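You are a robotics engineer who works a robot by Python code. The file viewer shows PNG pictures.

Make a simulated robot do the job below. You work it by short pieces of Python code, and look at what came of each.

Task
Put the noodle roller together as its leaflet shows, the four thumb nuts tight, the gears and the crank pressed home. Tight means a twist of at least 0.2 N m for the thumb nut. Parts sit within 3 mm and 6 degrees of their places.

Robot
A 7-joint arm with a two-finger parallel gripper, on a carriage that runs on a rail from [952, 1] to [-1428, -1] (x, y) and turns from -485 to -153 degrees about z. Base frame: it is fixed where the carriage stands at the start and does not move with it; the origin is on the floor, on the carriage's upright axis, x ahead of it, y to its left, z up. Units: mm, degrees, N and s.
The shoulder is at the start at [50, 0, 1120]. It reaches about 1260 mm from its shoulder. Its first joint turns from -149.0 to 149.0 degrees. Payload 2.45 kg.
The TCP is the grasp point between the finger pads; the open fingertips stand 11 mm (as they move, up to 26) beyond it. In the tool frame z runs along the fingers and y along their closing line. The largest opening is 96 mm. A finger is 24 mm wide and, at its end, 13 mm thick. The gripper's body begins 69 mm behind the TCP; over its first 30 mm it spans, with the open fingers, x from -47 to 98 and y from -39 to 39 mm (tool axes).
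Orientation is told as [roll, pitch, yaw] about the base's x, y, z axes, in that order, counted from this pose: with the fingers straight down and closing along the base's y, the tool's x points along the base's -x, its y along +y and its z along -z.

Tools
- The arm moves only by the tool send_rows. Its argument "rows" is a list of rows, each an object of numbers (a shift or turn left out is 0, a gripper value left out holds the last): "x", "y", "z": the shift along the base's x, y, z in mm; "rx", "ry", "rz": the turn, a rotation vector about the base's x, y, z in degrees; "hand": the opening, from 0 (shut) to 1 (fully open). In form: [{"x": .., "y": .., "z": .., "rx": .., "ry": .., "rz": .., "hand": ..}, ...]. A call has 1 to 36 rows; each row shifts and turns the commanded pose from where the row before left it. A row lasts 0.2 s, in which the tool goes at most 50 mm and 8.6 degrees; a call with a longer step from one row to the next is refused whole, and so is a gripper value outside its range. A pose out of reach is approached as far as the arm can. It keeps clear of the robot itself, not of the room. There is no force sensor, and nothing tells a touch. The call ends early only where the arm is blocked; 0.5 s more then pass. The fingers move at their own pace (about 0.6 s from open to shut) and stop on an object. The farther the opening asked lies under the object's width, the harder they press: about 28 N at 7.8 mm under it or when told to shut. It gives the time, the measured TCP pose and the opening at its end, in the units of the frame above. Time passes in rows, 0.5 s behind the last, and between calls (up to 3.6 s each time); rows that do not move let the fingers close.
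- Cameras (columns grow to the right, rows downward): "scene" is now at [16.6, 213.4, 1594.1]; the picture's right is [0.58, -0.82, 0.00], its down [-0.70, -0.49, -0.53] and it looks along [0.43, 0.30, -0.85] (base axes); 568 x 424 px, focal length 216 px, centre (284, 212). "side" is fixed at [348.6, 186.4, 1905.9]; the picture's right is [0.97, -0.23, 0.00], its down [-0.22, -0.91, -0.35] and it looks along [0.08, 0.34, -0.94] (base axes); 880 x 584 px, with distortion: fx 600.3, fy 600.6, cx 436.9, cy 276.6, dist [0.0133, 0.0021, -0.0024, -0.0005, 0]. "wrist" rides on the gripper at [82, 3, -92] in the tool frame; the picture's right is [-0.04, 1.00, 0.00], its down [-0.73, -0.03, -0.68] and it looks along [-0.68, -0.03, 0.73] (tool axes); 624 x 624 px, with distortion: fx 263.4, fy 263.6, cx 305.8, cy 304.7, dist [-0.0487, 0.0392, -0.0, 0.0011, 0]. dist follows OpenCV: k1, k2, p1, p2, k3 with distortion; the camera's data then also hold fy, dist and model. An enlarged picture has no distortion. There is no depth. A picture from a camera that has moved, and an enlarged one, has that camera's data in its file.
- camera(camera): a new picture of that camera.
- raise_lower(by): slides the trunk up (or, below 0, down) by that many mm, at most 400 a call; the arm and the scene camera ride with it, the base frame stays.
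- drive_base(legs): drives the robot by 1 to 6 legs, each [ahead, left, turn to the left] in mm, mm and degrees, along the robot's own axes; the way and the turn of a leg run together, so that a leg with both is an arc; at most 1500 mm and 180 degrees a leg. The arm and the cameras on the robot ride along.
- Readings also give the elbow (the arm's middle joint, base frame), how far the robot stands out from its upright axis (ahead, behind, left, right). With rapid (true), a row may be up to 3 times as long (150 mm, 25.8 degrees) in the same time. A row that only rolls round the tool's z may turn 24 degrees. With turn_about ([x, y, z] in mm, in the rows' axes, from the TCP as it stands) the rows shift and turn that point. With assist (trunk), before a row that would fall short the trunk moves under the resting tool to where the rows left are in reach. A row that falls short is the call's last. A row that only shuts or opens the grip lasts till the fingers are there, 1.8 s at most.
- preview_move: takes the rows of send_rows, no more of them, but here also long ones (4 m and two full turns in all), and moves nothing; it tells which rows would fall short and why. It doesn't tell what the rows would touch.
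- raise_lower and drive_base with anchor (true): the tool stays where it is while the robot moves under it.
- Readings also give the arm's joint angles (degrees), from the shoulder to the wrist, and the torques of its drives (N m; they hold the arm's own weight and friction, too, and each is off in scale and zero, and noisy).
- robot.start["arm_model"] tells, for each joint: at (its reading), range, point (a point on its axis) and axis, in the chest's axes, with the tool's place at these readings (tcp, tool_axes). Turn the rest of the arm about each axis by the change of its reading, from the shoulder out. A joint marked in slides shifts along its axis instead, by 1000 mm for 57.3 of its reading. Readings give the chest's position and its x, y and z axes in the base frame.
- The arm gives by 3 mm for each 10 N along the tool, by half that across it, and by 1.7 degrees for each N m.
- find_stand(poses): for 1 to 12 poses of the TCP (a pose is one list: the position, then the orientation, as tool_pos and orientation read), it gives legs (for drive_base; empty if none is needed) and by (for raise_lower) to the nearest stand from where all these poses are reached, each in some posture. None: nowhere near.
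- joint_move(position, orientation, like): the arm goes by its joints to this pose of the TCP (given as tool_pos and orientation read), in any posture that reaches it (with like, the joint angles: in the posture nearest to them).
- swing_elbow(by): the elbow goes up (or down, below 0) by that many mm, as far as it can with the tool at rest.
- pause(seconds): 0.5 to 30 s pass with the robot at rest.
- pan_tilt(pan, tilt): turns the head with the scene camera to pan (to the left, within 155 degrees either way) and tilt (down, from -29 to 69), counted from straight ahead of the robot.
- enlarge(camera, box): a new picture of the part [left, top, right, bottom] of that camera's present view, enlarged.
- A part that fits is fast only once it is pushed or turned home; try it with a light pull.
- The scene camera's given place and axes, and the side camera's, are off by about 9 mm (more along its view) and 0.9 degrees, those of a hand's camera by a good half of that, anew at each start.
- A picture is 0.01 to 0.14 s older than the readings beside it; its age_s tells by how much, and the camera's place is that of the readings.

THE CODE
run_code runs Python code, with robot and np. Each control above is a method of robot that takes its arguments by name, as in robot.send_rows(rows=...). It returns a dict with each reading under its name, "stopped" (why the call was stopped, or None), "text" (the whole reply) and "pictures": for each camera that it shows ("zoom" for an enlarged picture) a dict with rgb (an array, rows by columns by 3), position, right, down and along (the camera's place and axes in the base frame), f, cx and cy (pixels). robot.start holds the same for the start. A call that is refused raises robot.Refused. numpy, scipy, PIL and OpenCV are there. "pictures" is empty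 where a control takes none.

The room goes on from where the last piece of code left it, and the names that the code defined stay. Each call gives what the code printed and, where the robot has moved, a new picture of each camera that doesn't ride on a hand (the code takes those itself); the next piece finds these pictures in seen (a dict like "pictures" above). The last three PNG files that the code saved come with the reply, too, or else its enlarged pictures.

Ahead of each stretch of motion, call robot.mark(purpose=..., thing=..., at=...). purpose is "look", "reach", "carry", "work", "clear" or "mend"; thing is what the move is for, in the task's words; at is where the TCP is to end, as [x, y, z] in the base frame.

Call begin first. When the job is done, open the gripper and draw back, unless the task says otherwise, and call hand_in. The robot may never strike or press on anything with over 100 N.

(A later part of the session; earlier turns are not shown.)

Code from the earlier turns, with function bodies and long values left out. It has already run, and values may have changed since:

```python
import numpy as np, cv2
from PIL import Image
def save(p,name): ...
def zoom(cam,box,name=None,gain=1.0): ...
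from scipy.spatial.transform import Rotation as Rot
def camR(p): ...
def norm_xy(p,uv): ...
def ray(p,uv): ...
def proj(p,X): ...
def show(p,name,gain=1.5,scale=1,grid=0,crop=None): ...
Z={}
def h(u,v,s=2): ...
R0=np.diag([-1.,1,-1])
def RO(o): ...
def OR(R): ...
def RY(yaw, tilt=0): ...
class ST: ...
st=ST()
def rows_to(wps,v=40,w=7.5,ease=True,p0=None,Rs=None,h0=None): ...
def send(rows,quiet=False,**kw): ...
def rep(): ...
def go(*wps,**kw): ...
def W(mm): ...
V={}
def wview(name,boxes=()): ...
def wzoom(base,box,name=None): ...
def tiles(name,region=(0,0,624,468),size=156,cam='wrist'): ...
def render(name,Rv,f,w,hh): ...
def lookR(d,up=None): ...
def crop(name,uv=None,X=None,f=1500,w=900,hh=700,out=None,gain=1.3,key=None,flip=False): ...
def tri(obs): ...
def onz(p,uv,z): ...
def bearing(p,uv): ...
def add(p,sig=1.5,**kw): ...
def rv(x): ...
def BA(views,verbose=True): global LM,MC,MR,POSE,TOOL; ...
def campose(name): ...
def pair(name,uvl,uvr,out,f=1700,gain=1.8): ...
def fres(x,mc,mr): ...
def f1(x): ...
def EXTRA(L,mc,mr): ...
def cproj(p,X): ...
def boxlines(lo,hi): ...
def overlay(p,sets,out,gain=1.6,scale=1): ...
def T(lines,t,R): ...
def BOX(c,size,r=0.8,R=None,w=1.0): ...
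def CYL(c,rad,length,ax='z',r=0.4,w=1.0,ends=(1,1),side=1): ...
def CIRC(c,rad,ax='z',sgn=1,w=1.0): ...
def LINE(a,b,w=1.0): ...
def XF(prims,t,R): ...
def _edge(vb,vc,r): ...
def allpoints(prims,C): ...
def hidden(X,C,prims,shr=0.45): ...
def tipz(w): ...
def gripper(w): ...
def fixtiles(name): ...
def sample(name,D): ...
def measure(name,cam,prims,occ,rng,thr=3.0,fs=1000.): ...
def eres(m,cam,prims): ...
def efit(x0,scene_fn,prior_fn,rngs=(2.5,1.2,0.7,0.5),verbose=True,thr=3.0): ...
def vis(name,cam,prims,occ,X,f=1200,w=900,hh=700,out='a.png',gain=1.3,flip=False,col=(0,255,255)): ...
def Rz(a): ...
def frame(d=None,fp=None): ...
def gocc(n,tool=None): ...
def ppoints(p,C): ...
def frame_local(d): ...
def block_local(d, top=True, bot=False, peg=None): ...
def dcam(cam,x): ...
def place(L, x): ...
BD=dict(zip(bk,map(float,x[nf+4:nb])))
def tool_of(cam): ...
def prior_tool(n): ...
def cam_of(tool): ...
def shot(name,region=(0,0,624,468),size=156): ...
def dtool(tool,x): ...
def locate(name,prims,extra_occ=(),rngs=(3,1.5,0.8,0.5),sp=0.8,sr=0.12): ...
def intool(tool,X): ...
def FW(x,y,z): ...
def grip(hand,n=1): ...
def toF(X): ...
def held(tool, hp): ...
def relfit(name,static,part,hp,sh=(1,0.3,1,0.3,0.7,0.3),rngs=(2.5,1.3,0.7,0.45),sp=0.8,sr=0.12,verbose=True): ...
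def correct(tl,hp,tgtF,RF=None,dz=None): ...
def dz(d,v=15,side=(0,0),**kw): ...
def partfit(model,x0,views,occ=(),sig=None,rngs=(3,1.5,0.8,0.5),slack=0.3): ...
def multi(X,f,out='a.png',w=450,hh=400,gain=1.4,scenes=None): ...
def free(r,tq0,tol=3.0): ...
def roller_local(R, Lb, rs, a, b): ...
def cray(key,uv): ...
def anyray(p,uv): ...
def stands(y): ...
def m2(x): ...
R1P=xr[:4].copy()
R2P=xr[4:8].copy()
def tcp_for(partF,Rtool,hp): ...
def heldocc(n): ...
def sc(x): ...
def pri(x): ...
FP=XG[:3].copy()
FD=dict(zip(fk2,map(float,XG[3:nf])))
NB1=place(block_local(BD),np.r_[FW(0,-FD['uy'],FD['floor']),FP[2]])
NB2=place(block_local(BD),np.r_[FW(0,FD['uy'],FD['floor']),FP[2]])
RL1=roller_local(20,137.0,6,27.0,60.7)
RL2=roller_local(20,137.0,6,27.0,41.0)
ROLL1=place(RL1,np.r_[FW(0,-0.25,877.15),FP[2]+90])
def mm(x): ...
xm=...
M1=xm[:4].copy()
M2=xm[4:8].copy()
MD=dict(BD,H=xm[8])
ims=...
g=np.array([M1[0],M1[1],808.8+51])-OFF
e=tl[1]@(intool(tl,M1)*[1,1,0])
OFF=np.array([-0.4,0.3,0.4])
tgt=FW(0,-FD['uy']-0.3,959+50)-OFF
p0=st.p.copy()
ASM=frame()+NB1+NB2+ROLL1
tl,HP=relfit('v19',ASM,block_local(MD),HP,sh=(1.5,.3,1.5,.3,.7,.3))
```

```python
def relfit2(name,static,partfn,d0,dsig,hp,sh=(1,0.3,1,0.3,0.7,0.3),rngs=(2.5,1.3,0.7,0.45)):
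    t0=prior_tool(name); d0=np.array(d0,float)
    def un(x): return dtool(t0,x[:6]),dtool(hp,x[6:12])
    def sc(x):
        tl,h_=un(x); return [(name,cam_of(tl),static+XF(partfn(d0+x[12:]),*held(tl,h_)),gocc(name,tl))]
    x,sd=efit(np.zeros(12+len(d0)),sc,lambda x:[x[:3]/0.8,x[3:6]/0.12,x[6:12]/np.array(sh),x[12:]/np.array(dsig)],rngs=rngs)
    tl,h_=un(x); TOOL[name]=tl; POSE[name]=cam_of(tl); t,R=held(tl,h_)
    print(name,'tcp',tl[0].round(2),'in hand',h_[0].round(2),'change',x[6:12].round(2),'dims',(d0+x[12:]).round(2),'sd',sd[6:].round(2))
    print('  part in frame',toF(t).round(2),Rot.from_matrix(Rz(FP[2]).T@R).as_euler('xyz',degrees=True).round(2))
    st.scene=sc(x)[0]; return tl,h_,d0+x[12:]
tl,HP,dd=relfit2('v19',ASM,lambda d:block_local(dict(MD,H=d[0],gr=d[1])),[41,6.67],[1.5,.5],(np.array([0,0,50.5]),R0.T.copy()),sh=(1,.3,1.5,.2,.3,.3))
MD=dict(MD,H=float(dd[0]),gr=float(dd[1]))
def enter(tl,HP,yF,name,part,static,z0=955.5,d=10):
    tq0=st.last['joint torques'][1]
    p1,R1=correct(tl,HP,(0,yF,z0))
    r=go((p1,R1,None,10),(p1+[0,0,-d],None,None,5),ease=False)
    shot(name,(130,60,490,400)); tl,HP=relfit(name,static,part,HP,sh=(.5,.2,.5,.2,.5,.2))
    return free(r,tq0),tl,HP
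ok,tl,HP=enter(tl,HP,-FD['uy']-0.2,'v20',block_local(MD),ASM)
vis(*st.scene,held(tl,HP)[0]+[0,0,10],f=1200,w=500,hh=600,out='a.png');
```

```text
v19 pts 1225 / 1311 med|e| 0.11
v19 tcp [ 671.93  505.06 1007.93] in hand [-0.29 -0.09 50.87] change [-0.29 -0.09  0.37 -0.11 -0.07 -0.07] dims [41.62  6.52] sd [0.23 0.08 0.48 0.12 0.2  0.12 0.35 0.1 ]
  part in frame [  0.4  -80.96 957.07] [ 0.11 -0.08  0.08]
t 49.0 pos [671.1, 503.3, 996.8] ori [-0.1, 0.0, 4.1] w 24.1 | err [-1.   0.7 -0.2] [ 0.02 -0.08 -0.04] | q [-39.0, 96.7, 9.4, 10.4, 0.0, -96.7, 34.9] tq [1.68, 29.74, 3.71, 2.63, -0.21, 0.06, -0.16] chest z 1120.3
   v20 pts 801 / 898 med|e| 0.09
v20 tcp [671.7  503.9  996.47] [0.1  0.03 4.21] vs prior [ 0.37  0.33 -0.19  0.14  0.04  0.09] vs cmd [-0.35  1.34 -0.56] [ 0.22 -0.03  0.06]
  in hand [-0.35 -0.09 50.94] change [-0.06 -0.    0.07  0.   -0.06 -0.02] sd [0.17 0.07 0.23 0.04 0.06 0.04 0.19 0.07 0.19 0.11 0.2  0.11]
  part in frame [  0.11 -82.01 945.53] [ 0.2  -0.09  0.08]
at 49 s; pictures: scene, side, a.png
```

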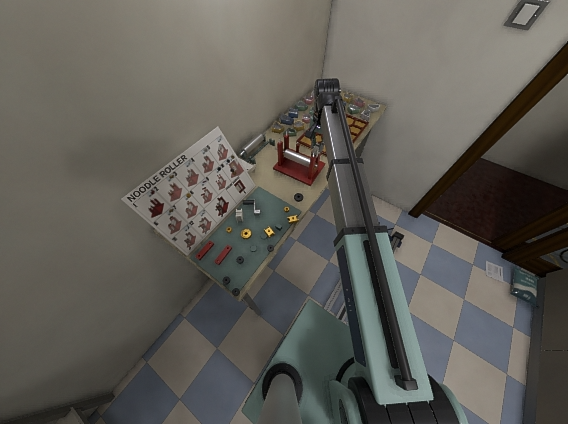

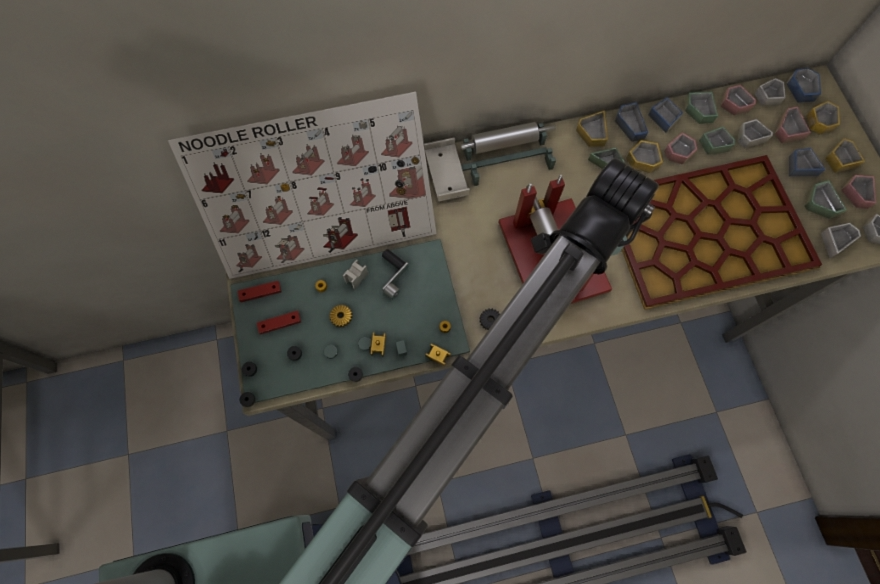

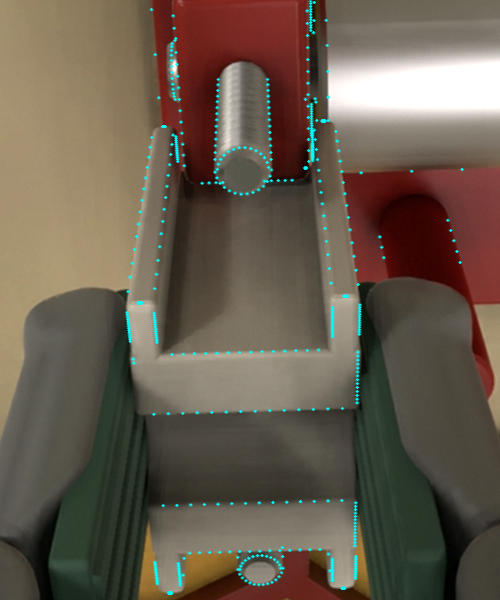

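```python
def slide_down(zb,side,zchk=890.5,zend=877.6):
    tq0=st.last['joint torques'][1]
    r=dz(zchk-zb,v=20,side=side)
    if free(r,tq0): r=dz(zend-zchk,v=7); return True
    return False
slide_down(945.53,(0,-0.3))
shot('v21',(130,60,624,400)); tl,HP=relfit('v21',ASM,block_local(MD),HP,sh=(.5,.2,.5,.2,.5,.2))
show(V['v21'],'a.png',1.3,1)
```

```text
t 50.2 pos [672.5, 503.5, 943.2] ori [-0.1, 0.0, 4.1] w 24.1 | err [0.4 1.2 1.2] [ 0.02 -0.08 -0.04] | q [-39.0, 92.8, 9.3, 10.3, 0.0, -92.9, 34.9] tq [3.41, 29.06, 3.28, 3.59, -0.5, 0.42, -0.17] chest z 1120.3
t 51.1 pos [670.9, 504.0, 929.0] ori [-0.1, 0.0, 4.1] w 24.1 | err [-1.2  1.7 -0.1] [ 0.02 -0.08 -0.04] | q [-39.0, 91.9, 9.3, 10.2, 0.0, -91.9, 34.9] tq [2.38, 28.29, 1.7, 1.41, -0.31, 0.13, -0.16] chest z 1120.3
   v21 pts 795 / 866 med|e| 0.10
v21 tcp [671.61 503.8  929.9 ] [0.05 0.01 4.17] vs prior [ 0.56 -0.5   0.63  0.11  0.03  0.06] vs cmd [-0.45  1.54  0.79] [ 0.16 -0.06  0.02]
  in hand [-0.34 -0.08 51.01] change [ 0.01  0.02  0.07 -0.    0.14 -0.06] sd [0.12 0.03 0.12 0.03 0.05 0.03 0.23 0.08 0.22 0.13 0.43 0.12]
  part in frame [  0.02 -82.14 878.89] [0.15 0.03 0.09]
at 51 s; pictures: scene, side, a.png
```

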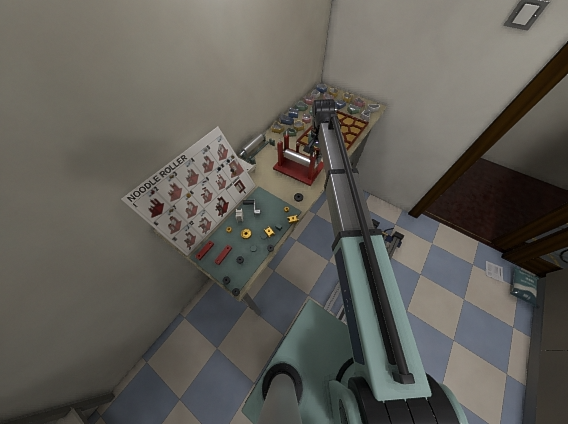

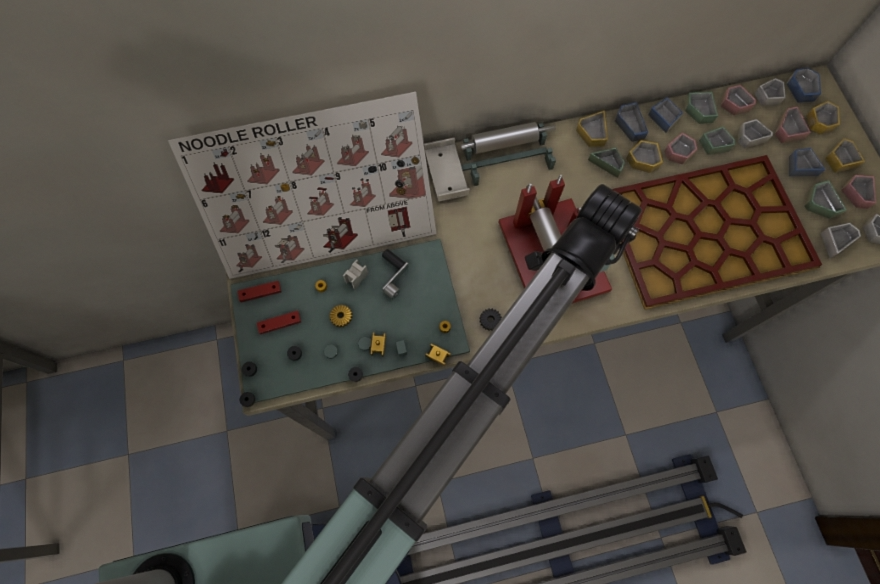

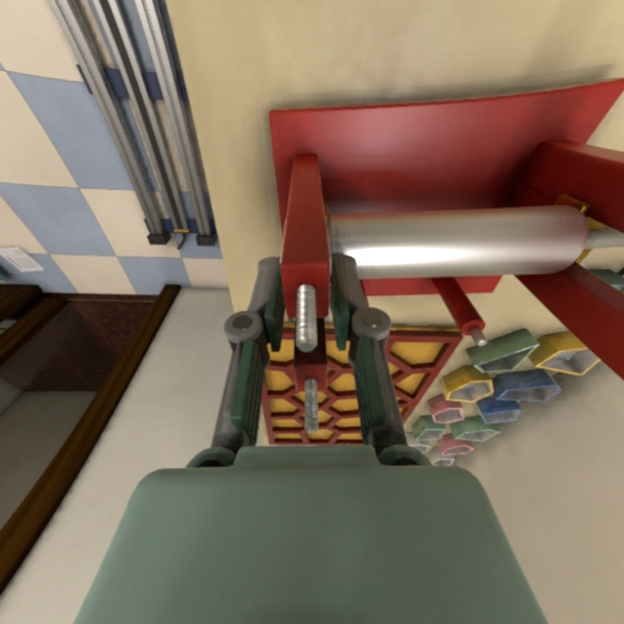

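```python
robot.mark(purpose='clear',thing='first middle block',at=list(map(float,FW(0,-FD['uy'],1010))))
grip(W(36))
MB1=place(block_local(MD),np.r_[FW(0,-FD['uy'],878.2),FP[2]]); ASM=frame()+NB1+NB2+ROLL1+MB1
M2[2]=808.8-0.6
g=np.array([M2[0],M2[1],808.8+51])-[0.5,1.5,0]
robot.mark(purpose='reach',thing='second middle block',at=list(map(float,g)))
p0=st.p.copy()
go((p0+[0,0,75],None,None,30),(p0+[-25,8,90],None,None),([350,610,965],RY(M2[3]-5),W(40)),(g+[0,0,60],RY(M2[3]),None),(g+[0,0,22],None,None,22))
def grasp_fix(name,part,P_,inhand,region=(130,60,490,400),static=()):
    shot(name,region); tl=locate(name,list(static)+place(part,P_),sp=1.2); d=intool(tl,P_); print('in tool',d.round(2))
    return tl,tl[1]@(d-np.array(inhand,float))
tl,e=grasp_fix('v22',block_local(MD),M2,(0,0,51),region=(0,0,624,468))
vis('v22',POSE['v22'],place(block_local(MD),M2),gocc('v22'),M2[:3]+[0,0,20],f=600,w=900,hh=600,out='a.png');
```

```text
t 51.6 pos [672.3, 502.8, 929.2] ori [-0.1, 0.0, 4.1] w 36.4 | err [0.2 0.5 0.1] [ 0.02 -0.08 -0.04] | q [-39.0, 91.8, 9.3, 10.2, -0.1, -91.8, 34.9] tq [1.88, 29.21, 0.85, 0.51, -0.17, -0.01, -0.19] chest z 1120.3
t 55.4 pos [290.4, 628.0, 882.1] ori [0.2, -0.3, 39.7] w 40.2 | err [ 0.1 -0.9  0.3] [ 0.35 -0.1  -0.1 ] | q [-69.1, 88.2, 5.7, 6.5, 0.0, -87.8, 29.4] tq [2.57, 24.09, -0.68, -1.29, -0.14, 0.03, -0.13] chest z 1120.3
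   v22 pts 384 / 410 med|e| 0.09
v22 tcp [291.   630.66 881.2 ] [ 0.17 -0.25 39.74] vs prior [ 0.98  1.68 -0.88 -0.04  0.02  0.01] sd [0.15 0.13 0.23 0.1  0.1  0.09] vs cmd [ 0.65  1.77 -0.6 ] [ 0.29 -0.09 -0.07]
in tool [ 0.61 -0.33 72.99]
at 55 s; pictures: scene, side, a.png
```

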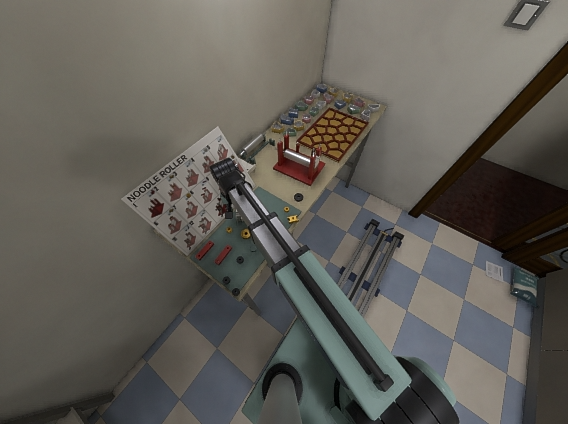

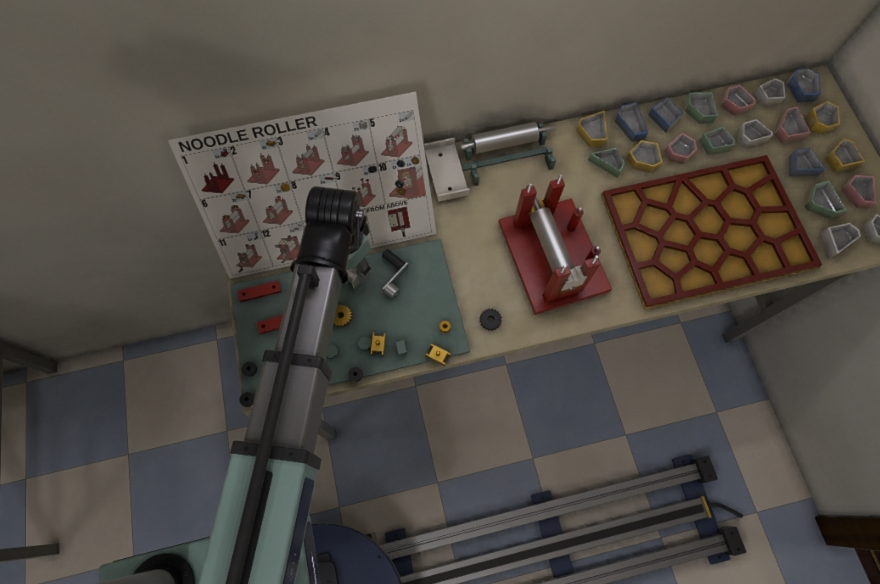

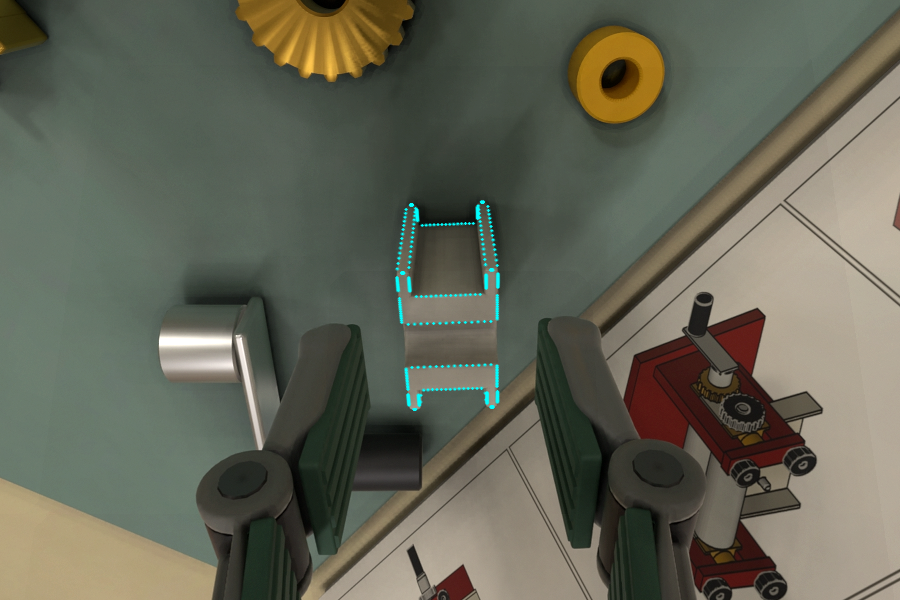

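```python
go((st.p+e,None,None),v=14,quiet=True); grip(0)
HP=(np.array([0,0,51.0]),R0.T.copy())
tgt=FW(0,FD['uy']+0.2,958+51)-[-0.4,0.5,0.3]
robot.mark(purpose='carry',thing='second middle block',at=list(map(float,FW(0,FD['uy'],929))))
p0=st.p.copy()
go((p0+[0,0,45],None,None,30),([400,640,1000],RY(25),None),([580,660,1043],RY(FP[2]),None),([tgt[0]-6,tgt[1],1040],None,None),(tgt,None,None,20))
shot('v23',(0,40,560,420))
tl,HP=relfit('v23',ASM,block_local(MD),HP,sh=(1,.3,1,.3,.5,.3))
vis(*st.scene,held(tl,HP)[0]+[0,-25,0],f=800,w=800,hh=600,out='a.png');
```

```text
t 57.0 pos [290.7, 629.2, 858.7] ori [0.2, -0.3, 39.7] w 24.0 | err [ 0.6  0.8 -1.1] [ 0.35 -0.1  -0.1 ] | q [-69.1, 86.3, 5.7, 6.5, 0.0, -85.9, 29.4] tq [1.68, 23.98, -1.48, -1.26, -0.28, -0.01, -0.14] chest z 1120.3
t 60.5 pos [659.3, 668.6, 1010.2] ori [0.1, 0.0, 4.2] w 24.0 | err [-0.9  1.6  1.5] [ 0.1   0.01 -0.02] | q [-47.6, 96.7, 12.5, 13.3, 0.1, -96.7, 43.6] tq [2.5, 34.05, 3.67, 3.24, -0.26, 0.04, -0.13] chest z 1120.3
   v23 pts 1417 / 1497 med|e| 0.14
v23 tcp [ 658.63  667.84 1009.9 ] [0.15 0.05 4.07] vs prior [-0.27 -1.   -0.13  0.04  0.06 -0.07] vs cmd [-1.61  0.85  1.2 ] [ 0.15  0.06 -0.15]
  in hand [ 0.32 -0.25 50.78] change [ 0.32 -0.25 -0.22  0.23 -0.09 -0.15] sd [0.11 0.07 0.11 0.03 0.04 0.02 0.18 0.09 0.21 0.14 0.18 0.14]
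  part in frame [ -1.55  82.33 959.12] [-0.08 -0.04 -0.  ]
at 61 s; pictures: scene, side, a.png
```

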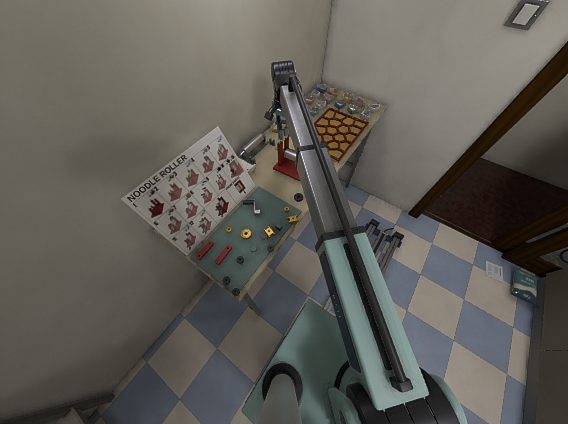

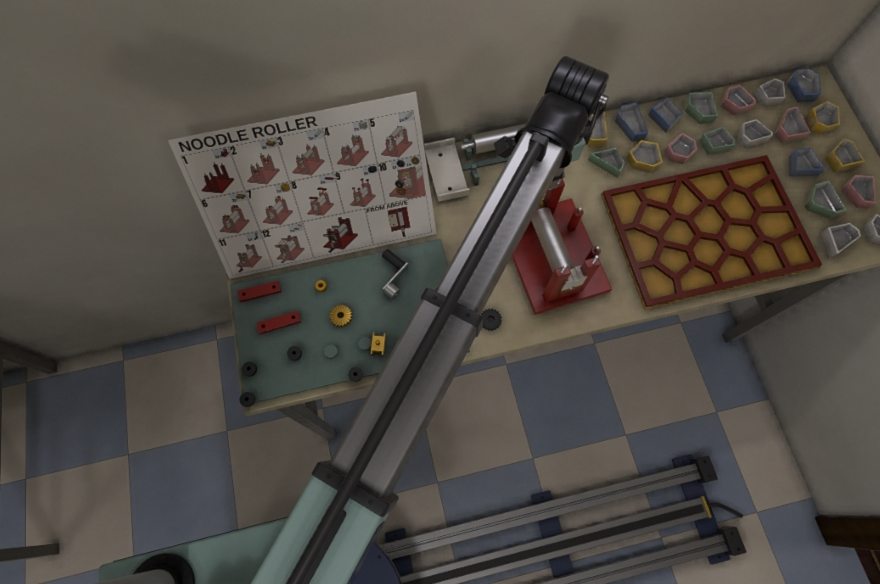

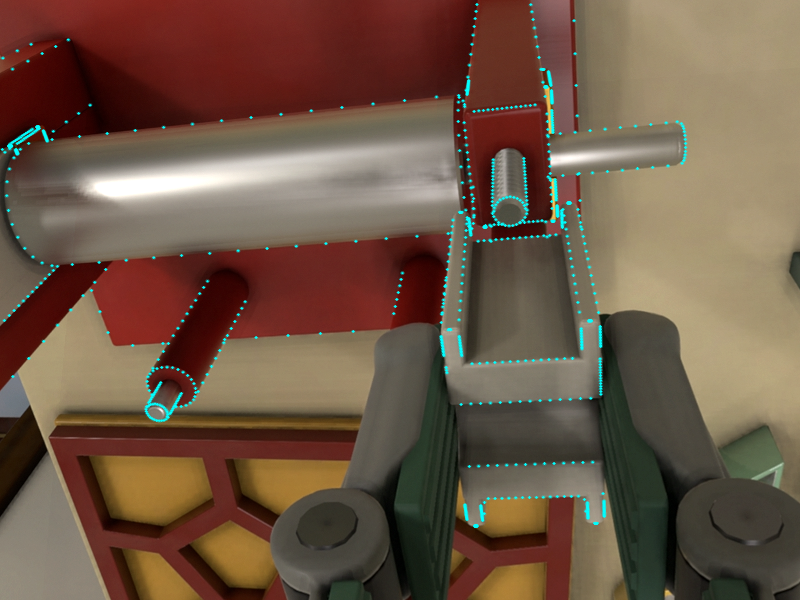

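```python
ok,tl,HP=enter(tl,HP,FD['uy']+0.1,'v24',block_local(MD),ASM)
if ok:
    t=held(tl,HP)[0]; e=FW(0,FD['uy']+0.3,0)-t
    slide_down(t[2],e[:2]*0.7,zend=877.3)
    shot('v25',(0,60,624,400)); tl,HP=relfit('v25',ASM,block_local(MD),HP,sh=(.5,.2,.5,.2,.5,.2))
show(V[list(V)[-1]],'a.png',1.3,1)
```

```text
t 61.5 pos [660.4, 667.8, 995.7] ori [0.1, 0.1, 4.2] w 24.0 | err [-1.4  1.2  0.6] [ 0.01  0.06 -0.02] | q [-47.5, 95.8, 12.5, 13.3, 0.1, -95.9, 43.4] tq [2.97, 33.53, 3.64, 3.27, -0.5, 0.21, -0.16] chest z 1120.3
   v24 pts 817 / 878 med|e| 0.08
v24 tcp [660.32 667.79 996.15] [0.12 0.12 4.12] vs prior [ 0.16 -0.69  0.48  0.   -0.   -0.05] vs cmd [-1.52  1.19  1.07] [ 0.04  0.08 -0.11]
  in hand [ 0.26 -0.25 50.77] change [-0.06  0.   -0.01  0.03 -0.09 -0.02] sd [0.15 0.07 0.22 0.04 0.06 0.03 0.18 0.07 0.2  0.11 0.19 0.12]
  part in frame [  0.14  82.14 945.38] [-0.14 -0.06  0.07]
t 62.8 pos [659.8, 666.5, 940.9] ori [0.1, 0.1, 4.2] w 24.0 | err [-1.9 -0.1  0.7] [ 0.01  0.06 -0.02] | q [-47.5, 92.3, 12.4, 13.1, 0.1, -92.3, 43.4] tq [4.02, 33.15, 2.94, 3.5, -0.64, 0.4, -0.15] chest z 1120.3
t 63.5 pos [660.6, 667.3, 929.1] ori [0.1, 0.0, 4.2] w 24.0 | err [-1.1  0.7  2.1] [ 0.02 -0.04 -0.02] | q [-47.5, 91.6, 12.4, 13.1, 0.1, -91.6, 43.4] tq [3.72, 30.5, 2.75, 2.97, -0.73, 0.42, -0.07] chest z 1120.3
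   v25 pts 858 / 939 med|e| 0.11
v25 tcp [660.11 667.46 929.87] [ 0.14 -0.02  4.09] vs prior [-0.18 -0.44  0.39  0.04 -0.04 -0.04] vs cmd [-1.64  0.89  2.88] [ 0.07 -0.06 -0.13]
  in hand [ 0.8  -0.36 50.49] change [ 0.53 -0.12 -0.28  0.06 -0.05 -0.02] sd [0.1  0.03 0.1  0.03 0.05 0.03 0.21 0.09 0.24 0.14 0.44 0.14]
  part in frame [ -0.51  81.72 879.38] [-0.18 -0.24  0.06]
at 64 s; pictures: scene, side, a.png
```

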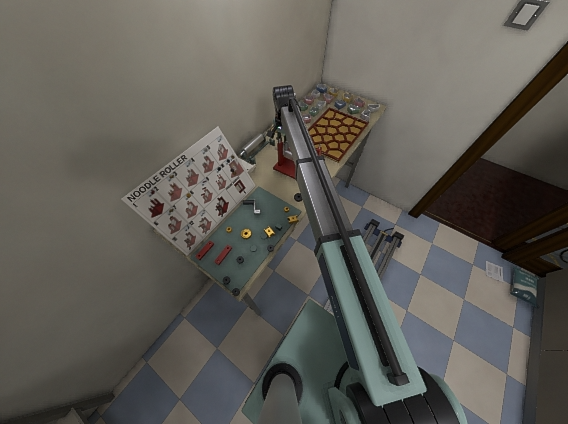

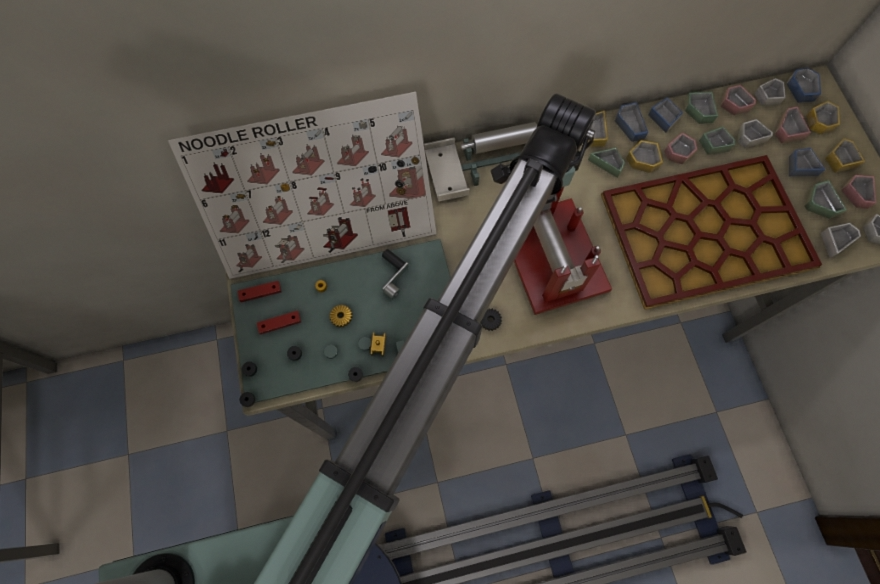

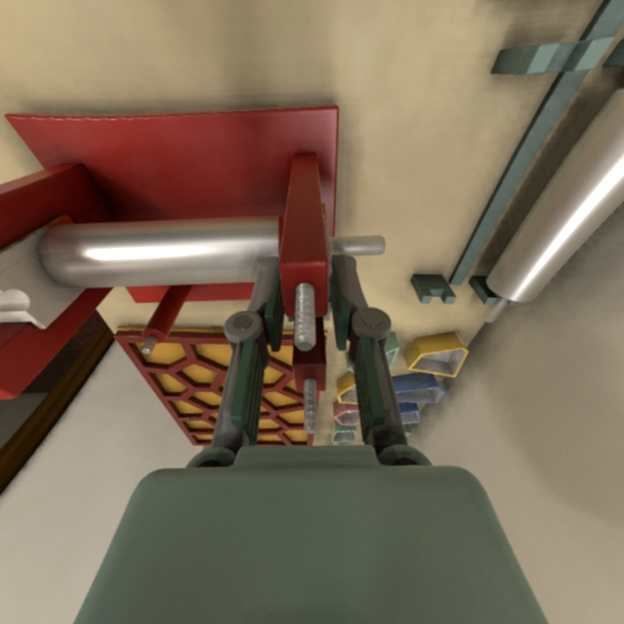

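```python
robot.mark(purpose='clear',thing='second middle block',at=list(map(float,FW(0,FD['uy'],1010))))
grip(W(36))
MB2=place(block_local(MD),np.r_[FW(0,FD['uy'],878.6),FP[2]]); MB1=place(block_local(MD),np.r_[FW(0,-FD['uy'],878.6),FP[2]]); ASM=frame()+NB1+NB2+ROLL1+MB1+MB2
for uv in [(84,370),(440,292),(500,278)]: print('wall foot',onz(Z['wall'],uv,0).round(1))
xs=partfit(lambda x:[BOX(((x[0]+480)/2,x[1],(x[2]+795)/2),(x[0]-480,x[3],x[2]-795),r=0.6)],[735,822,806,11],['v12','v13','v25','v9'],occ=[dict(p,w=0) for p in place(RL1,R1P)+place(RL2,R2P)+frame()],sig=[8,4,4,3],rngs=(5,3,1.5,0.8))
multi([700,822,806],3,w=400,hh=400,scenes=[st.scenes[i] for i in(0,2,3)])
```

```text
t 64.4 pos [662.0, 666.9, 927.2] ori [0.2, 0.0, 4.2] w 36.4 | err [0.3 0.3 0.2] [ 0.12 -0.03 -0.02] | q [-47.5, 91.5, 12.4, 13.1, 0.1, -91.3, 43.4] tq [1.89, 34.41, 1.23, 0.51, -0.23, -0.08, -0.16] chest z 1120.3
wall foot [-538.1  900.6   -0. ]
wall foot [-238.2  898.6    0. ]
wall foot [-186.9  899.     0. ]
   v12 pts 29 / 39 med|e| 0.04
   v13 pts 12 / 46 med|e| 0.08
   v25 pts 0 / 1 med|e| -1.00
   v9 pts 2 / 7 med|e| 0.06
fit [741.57 824.36 805.46   8.28] sd [1.48 0.34 1.42 0.34] slack [-0.  0. -0.  0. -0.  0. -0. -0. -0.  0. -0. -0.]
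at 64 s; pictures: scene, side, a.png
```

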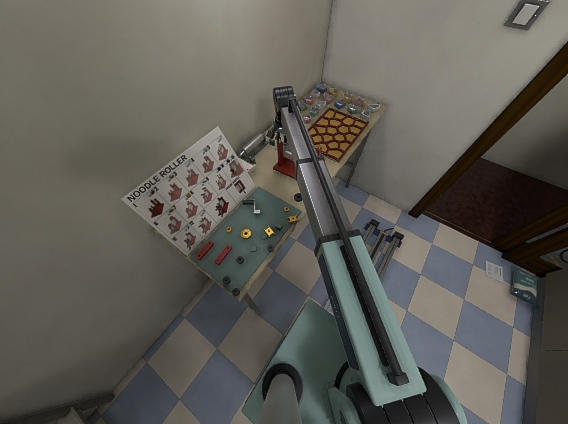

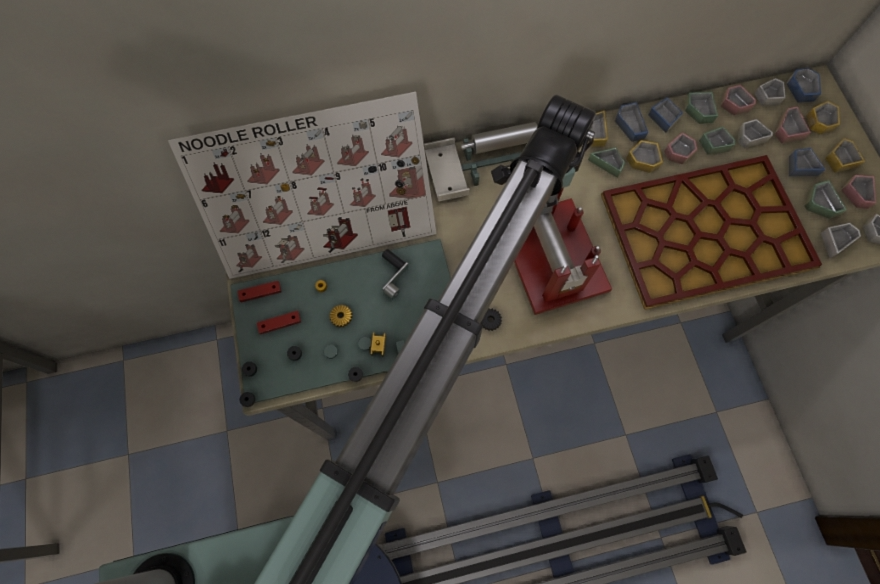

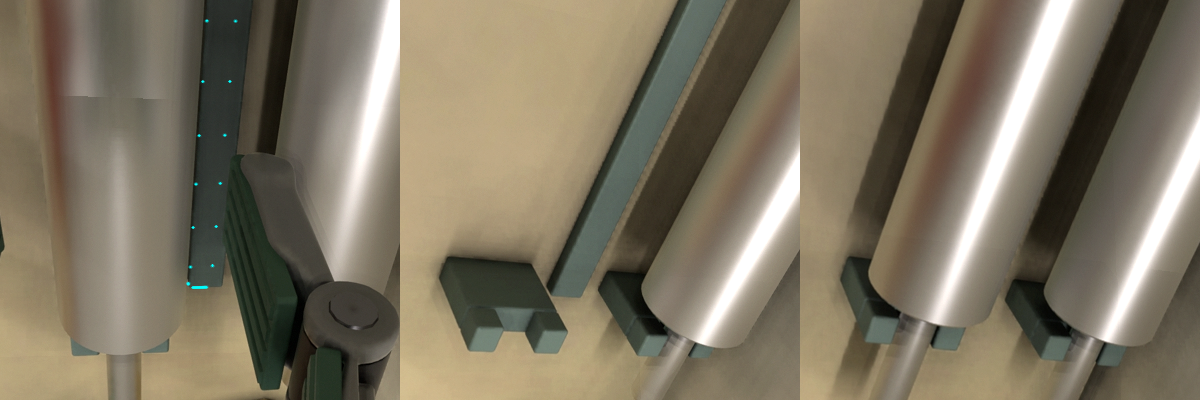

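```python
Rg=rv([25,0,0])@RY(-0.1); zt=Rg[:,2]; print(zt)
c=R2P[:3]+[1.2,0,0]
g=c-zt*17-np.array([-0.5,0.3,0])
p0=st.p.copy()
wps=[(p0+[0,0,58],None,None,30),(p0+[-2,40,72],rv([5,0,0])@RY(3),W(42)),(g-zt*110,Rg,W(46.5)),(g-zt*36,None,None,25)]
rows=rows_to(wps); print(robot.preview_move(rows=rows)['text'])
robot.mark(purpose='reach',thing='short-shafted roller',at=list(map(float,g)))
send(rows)
shot('v26'); tl=locate('v26',ASM+place(RL2,R2P),stands(858.3),sp=1.0); d=intool(tl,c); print(d)
vis('v26',POSE['v26'],ASM+place(RL2,R2P),gocc('v26'),c+[0,-20,10],f=420,w=1000,hh=700,out='a.png');
```

```text
[ 0.          0.42261826 -0.90630779]
every row is in reach
t 66.8 pos [656.6, 837.3, 880.4] ori [25.1, 0.0, -0.3] w 45.4 | err [-0.2  1.7  0.2] [ 0.1  -0.04 -0.21] | q [-50.9, 87.4, 14.0, 14.7, 16.6, -68.2, 47.6] tq [2.09, 36.24, -0.84, -1.02, 0.13, 0.39, -0.17] chest z 1120.3
   v26 pts 149 / 166 med|e| 0.10
v26 tcp [656.61 835.87 880.45] [25.13 -0.01 -0.37] vs prior [ 0.14 -1.61  0.08  0.02  0.05 -0.02] sd [0.15 0.13 0.18 0.09 0.1  0.05] vs cmd [-0.18  0.25  0.25] [ 0.13 -0.05 -0.28]
[ 0.46875698 -0.18296455 53.24310946]
at 67 s; pictures: scene, side, a.png
```

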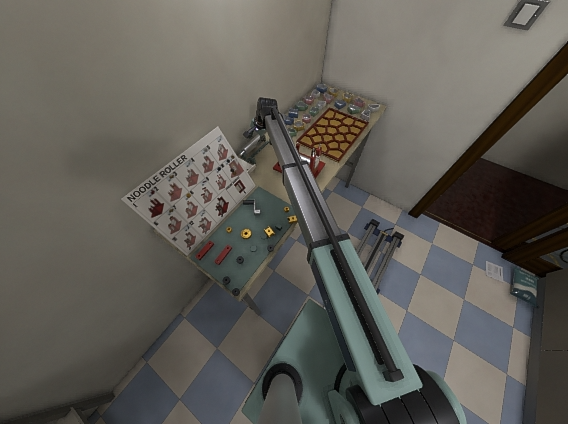

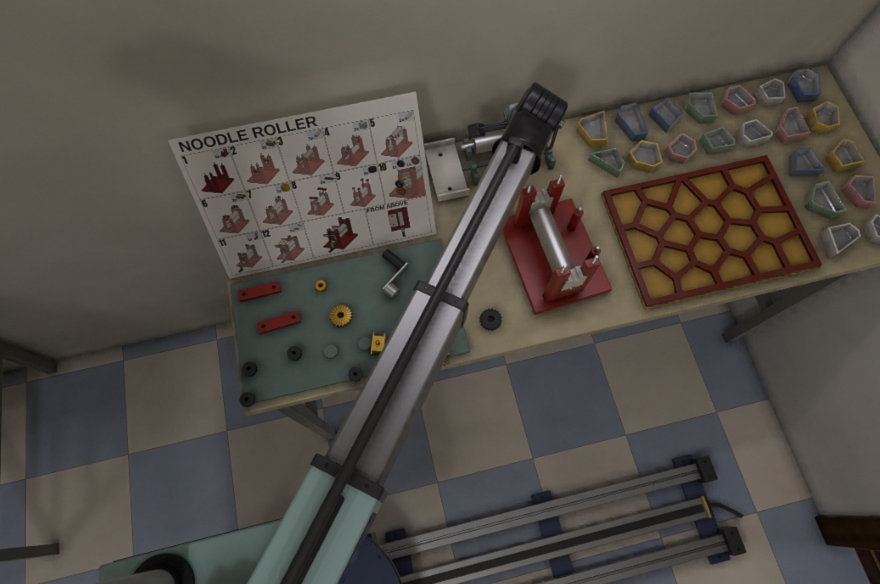

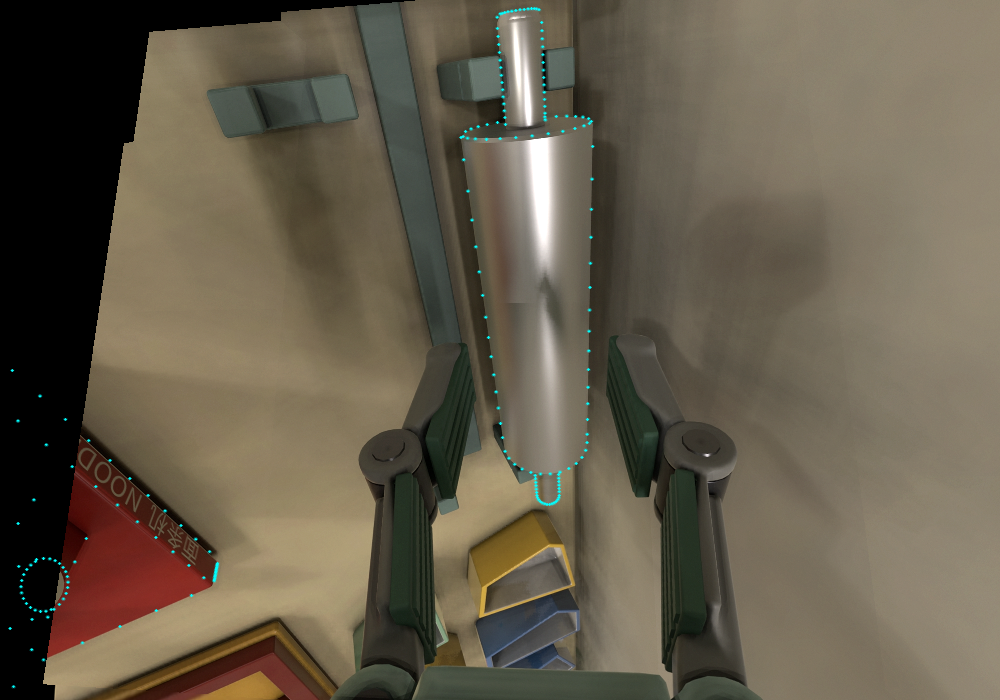

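```python
e=tl[1]@(d-[0,0,17])
go((st.p+e,rv([0,0,0.27])@st.R,None),v=15); grip(0)
robot.mark(purpose='carry',thing='short-shafted roller',at=list(map(float,FW(0,0,937))))
HP=(np.array([1.2,0,17.0]),R0.T.copy())
yaw=FP[2]+90
tgt=tcp_for((0,0,946),RY(yaw),HP)-np.array([0,-0.3,-1.7])
p0=st.p.copy()
go((p0+[0,-1,30],None,None,18),(p0+[0,-40,120],rv([18,0,0])@RY(0),None),([660,745,1032],rv([5,0,0])@RY(15),None),([tgt[0],tgt[1]+10,1034],RY(yaw-6),None),([tgt[0],tgt[1],1022],RY(yaw),None),(tgt,None,None,28),v=35,w=7)
shot('v27')
tl,HP=relfit('v27',ASM,RL2,HP,sh=(1,.4,1.5,.01,2,.4))
vis(*st.scene,held(tl,HP)[0]+[0,-25,0],f=430,w=900,hh=800,out='a.png');
```

```text
t 67.9 pos [655.9, 850.5, 848.0] ori [25.1, -0.1, 0.3] w 45.4 | err [-0.5 -0.3  0.7] [ 0.1  -0.14  0.12] | q [-51.4, 85.6, 14.4, 15.1, 16.8, -66.4, 47.0] tq [1.45, 36.87, -1.5, -1.82, 0.2, 0.39, -0.14] chest z 1120.3
t 68.7 pos [655.9, 850.8, 848.0] ori [25.1, -0.1, 0.3] w 39.7 | err [-0.5 -0.   0.7] [ 0.1  -0.14  0.12] | q [-51.4, 85.6, 14.4, 15.1, 16.8, -66.4, 47.0] tq [1.25, 37.34, -2.03, -2.13, 0.08, 0.31, -0.08] chest z 1120.3
t 73.6 pos [666.6, 590.3, 963.8] ori [0.2, 0.0, 94.1] w 39.7 | err [ 0.8  3.1 -0.9] [-0.01  0.2  -0.12] | q [-43.7, 94.1, 11.0, 11.6, 0.1, -94.1, -50.4] tq [2.07, 36.82, 2.78, 2.06, -0.27, 0.07, -0.07] chest z 1119.3
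   v27 pts 833 / 948 med|e| 0.09
v27 tcp [666.28 589.16 963.96] [ 0.1  -0.05 94.03] vs prior [ 0.22 -1.09  0.37  0.01 -0.1  -0.08] vs cmd [ 0.5   1.96 -0.74] [ 0.04  0.1  -0.19]
  in hand [ 1.32 -0.16 18.67] change [ 0.12 -0.16  1.67 -0.   -0.24  0.17] sd [0.06 0.03 0.1  0.04 0.04 0.03 0.12 0.06 0.3  0.01 0.3  0.05]
  part in frame [  0.78   2.12 945.29] [ 0.1  -0.29 89.64]
at 74 s; pictures: scene, side, a.png
```

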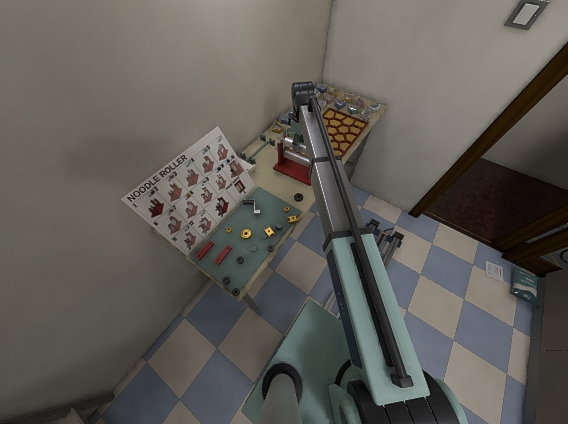

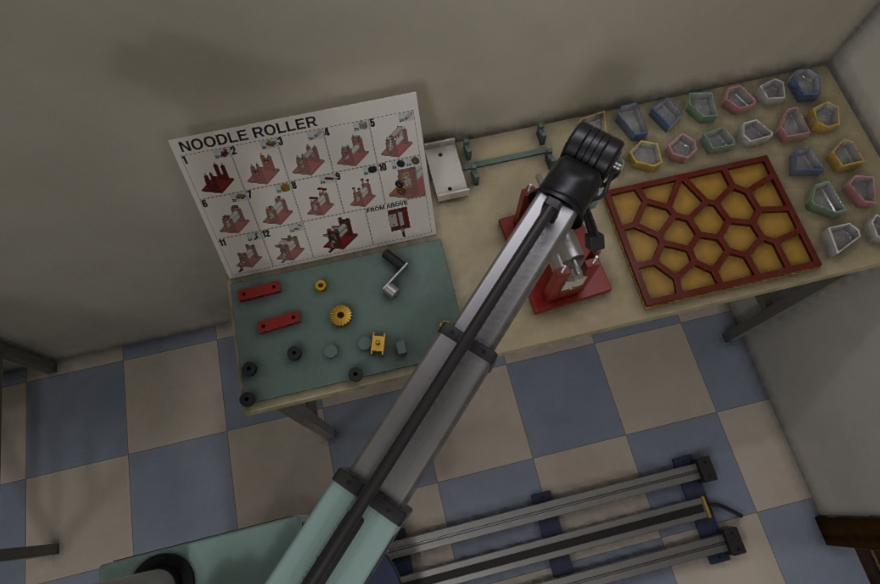

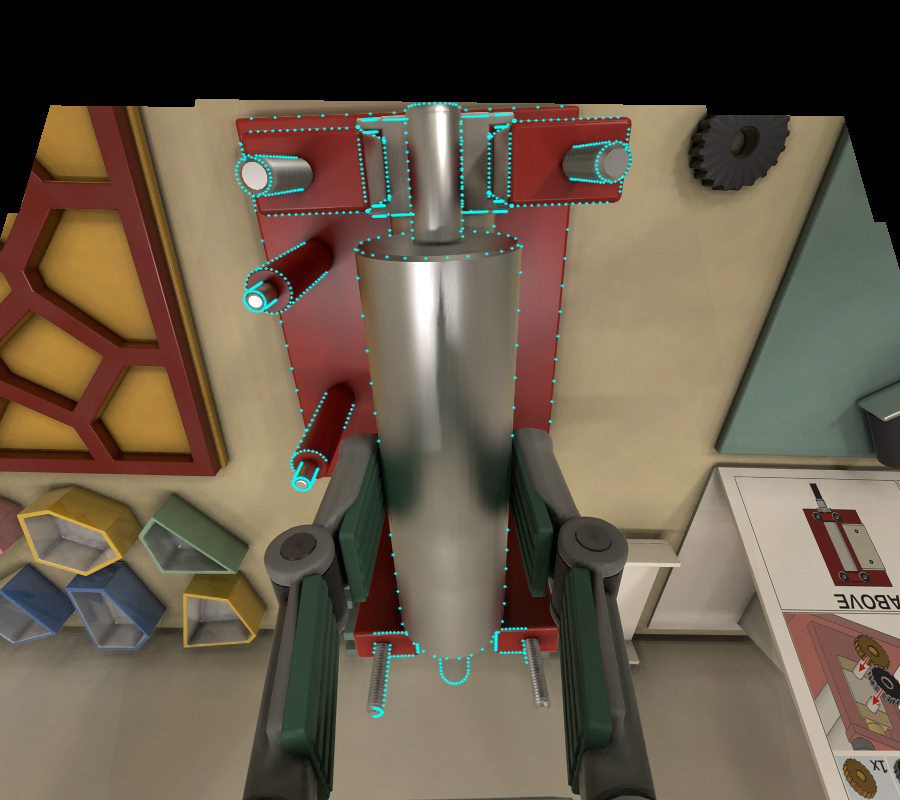

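```python
p1,R1=correct(tl,HP,(0,-0.1,942.5),Rz(90))
go((p1,R1,None,3),ease=False)
shot('v28',(100,0,520,468))
tl,HP=relfit('v28',ASM,RL2,HP,sh=(.5,.2,.5,.01,.5,.2))
c=toF(held(tl,HP)[0])
if abs(c[1]+0.1)<0.45:
    tq0=st.last['joint torques'][1]
    r=dz(-9,v=6)
    if free(r,tq0): dz(919.2-c[2]+9-1.0,v=7)
    shot('v29',(100,0,520,468)); tl,HP=relfit('v29',ASM,RL2,HP,sh=(1,.4,1.5,.01,3,.4))
show(V[list(V)[-1]],'a.png',1.3,1)
```

```text
t 74.4 pos [666.8, 587.2, 961.5] ori [0.0, 0.4, 94.5] w 39.7 | err [ 1.7  2.2 -0.4] [-0.12  0.09 -0.08] | q [-43.7, 93.9, 11.0, 11.6, -0.3, -94.1, -50.9] tq [1.02, 37.02, 2.34, 2.62, -0.34, -0.02, -0.13] chest z 1119.3
   v28 pts 785 / 943 med|e| 0.10
v28 tcp [665.94 586.53 961.66] [-0.12  0.37 94.49] vs prior [-0.47 -0.78  0.32  0.05 -0.13  0.  ] vs cmd [ 0.82  1.5  -0.24] [-0.08 -0.03 -0.09]
  in hand [ 1.32 -0.16 18.72] change [-0.   -0.    0.05  0.   -0.05  0.01] sd [0.06 0.03 0.11 0.04 0.05 0.03 0.13 0.06 0.24 0.01 0.24 0.05]
  part in frame [  0.33  -0.62 942.95] [-0.12  0.08 90.1 ]
at 74 s; pictures: scene, side, a.png
```

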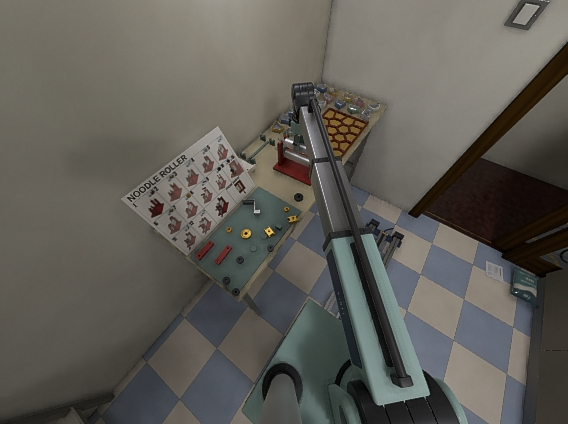

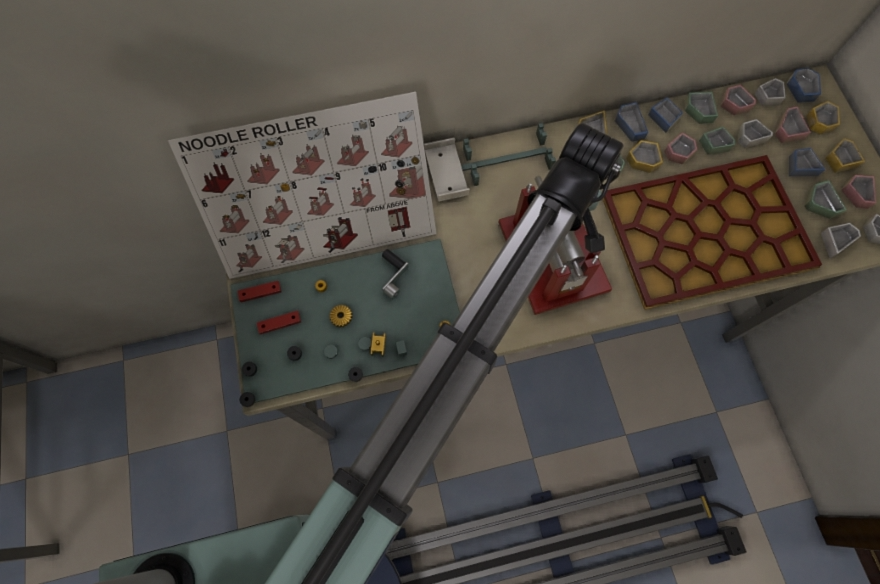

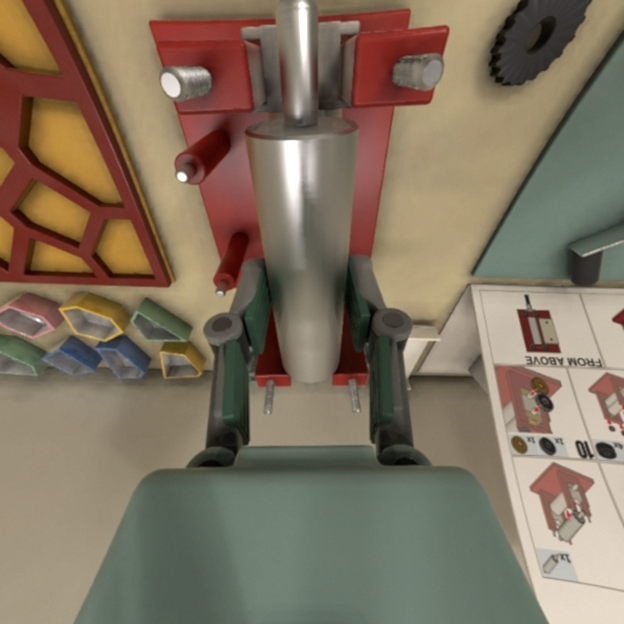

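```python
tq0=st.last['joint torques'][1]
r=go((st.p+[-0.25,0.35,-1],None,None,1.5),(st.p+[-0.25,0.35,-10],None,None,5),ease=False)
if free(r,tq0): dz(919.2-c[2]+10-1.0,v=7)
shot('v29',(100,0,520,468)); tl,HP=relfit('v29',ASM,RL2,HP,sh=(1,.4,1.5,.01,3,.4))
show(V['v29'],'a.png',1.3,1)
```

```text
t 75.6 pos [664.8, 587.4, 951.4] ori [0.0, 0.4, 94.5] w 39.7 | err [-0.1  2.  -0.5] [-0.12  0.09 -0.08] | q [-43.8, 93.3, 10.9, 11.5, -0.4, -93.4, -50.8] tq [1.58, 36.66, 2.97, 2.32, -0.25, 0.05, -0.08] chest z 1119.3
t 76.6 pos [665.4, 586.0, 938.3] ori [-0.1, 0.2, 94.5] w 39.7 | err [0.5 0.6 1.1] [ 0.09  0.   -0.08] | q [-43.7, 92.3, 10.9, 11.5, -0.2, -92.4, -50.9] tq [2.29, 35.17, 1.15, 0.73, -0.27, -0.12, -0.08] chest z 1119.3
   v29 pts 775 / 890 med|e| 0.11
v29 tcp [664.96 586.06 938.04] [-0.17  0.24 94.48] vs prior [-0.03 -0.5  -0.47 -0.04 -0.11 -0.04] vs cmd [0.09 0.69 0.88] [ 0.06 -0.07 -0.11]
  in hand [ 1.1  -0.15 18.57] change [-0.21  0.01 -0.15  0.    0.32  0.02] sd [0.05 0.03 0.09 0.04 0.05 0.03 0.15 0.06 0.29 0.01 0.25 0.05]
  part in frame [ -0.67  -0.76 919.47] [-0.18  0.27 90.06]
at 77 s; pictures: scene, side, a.png
```

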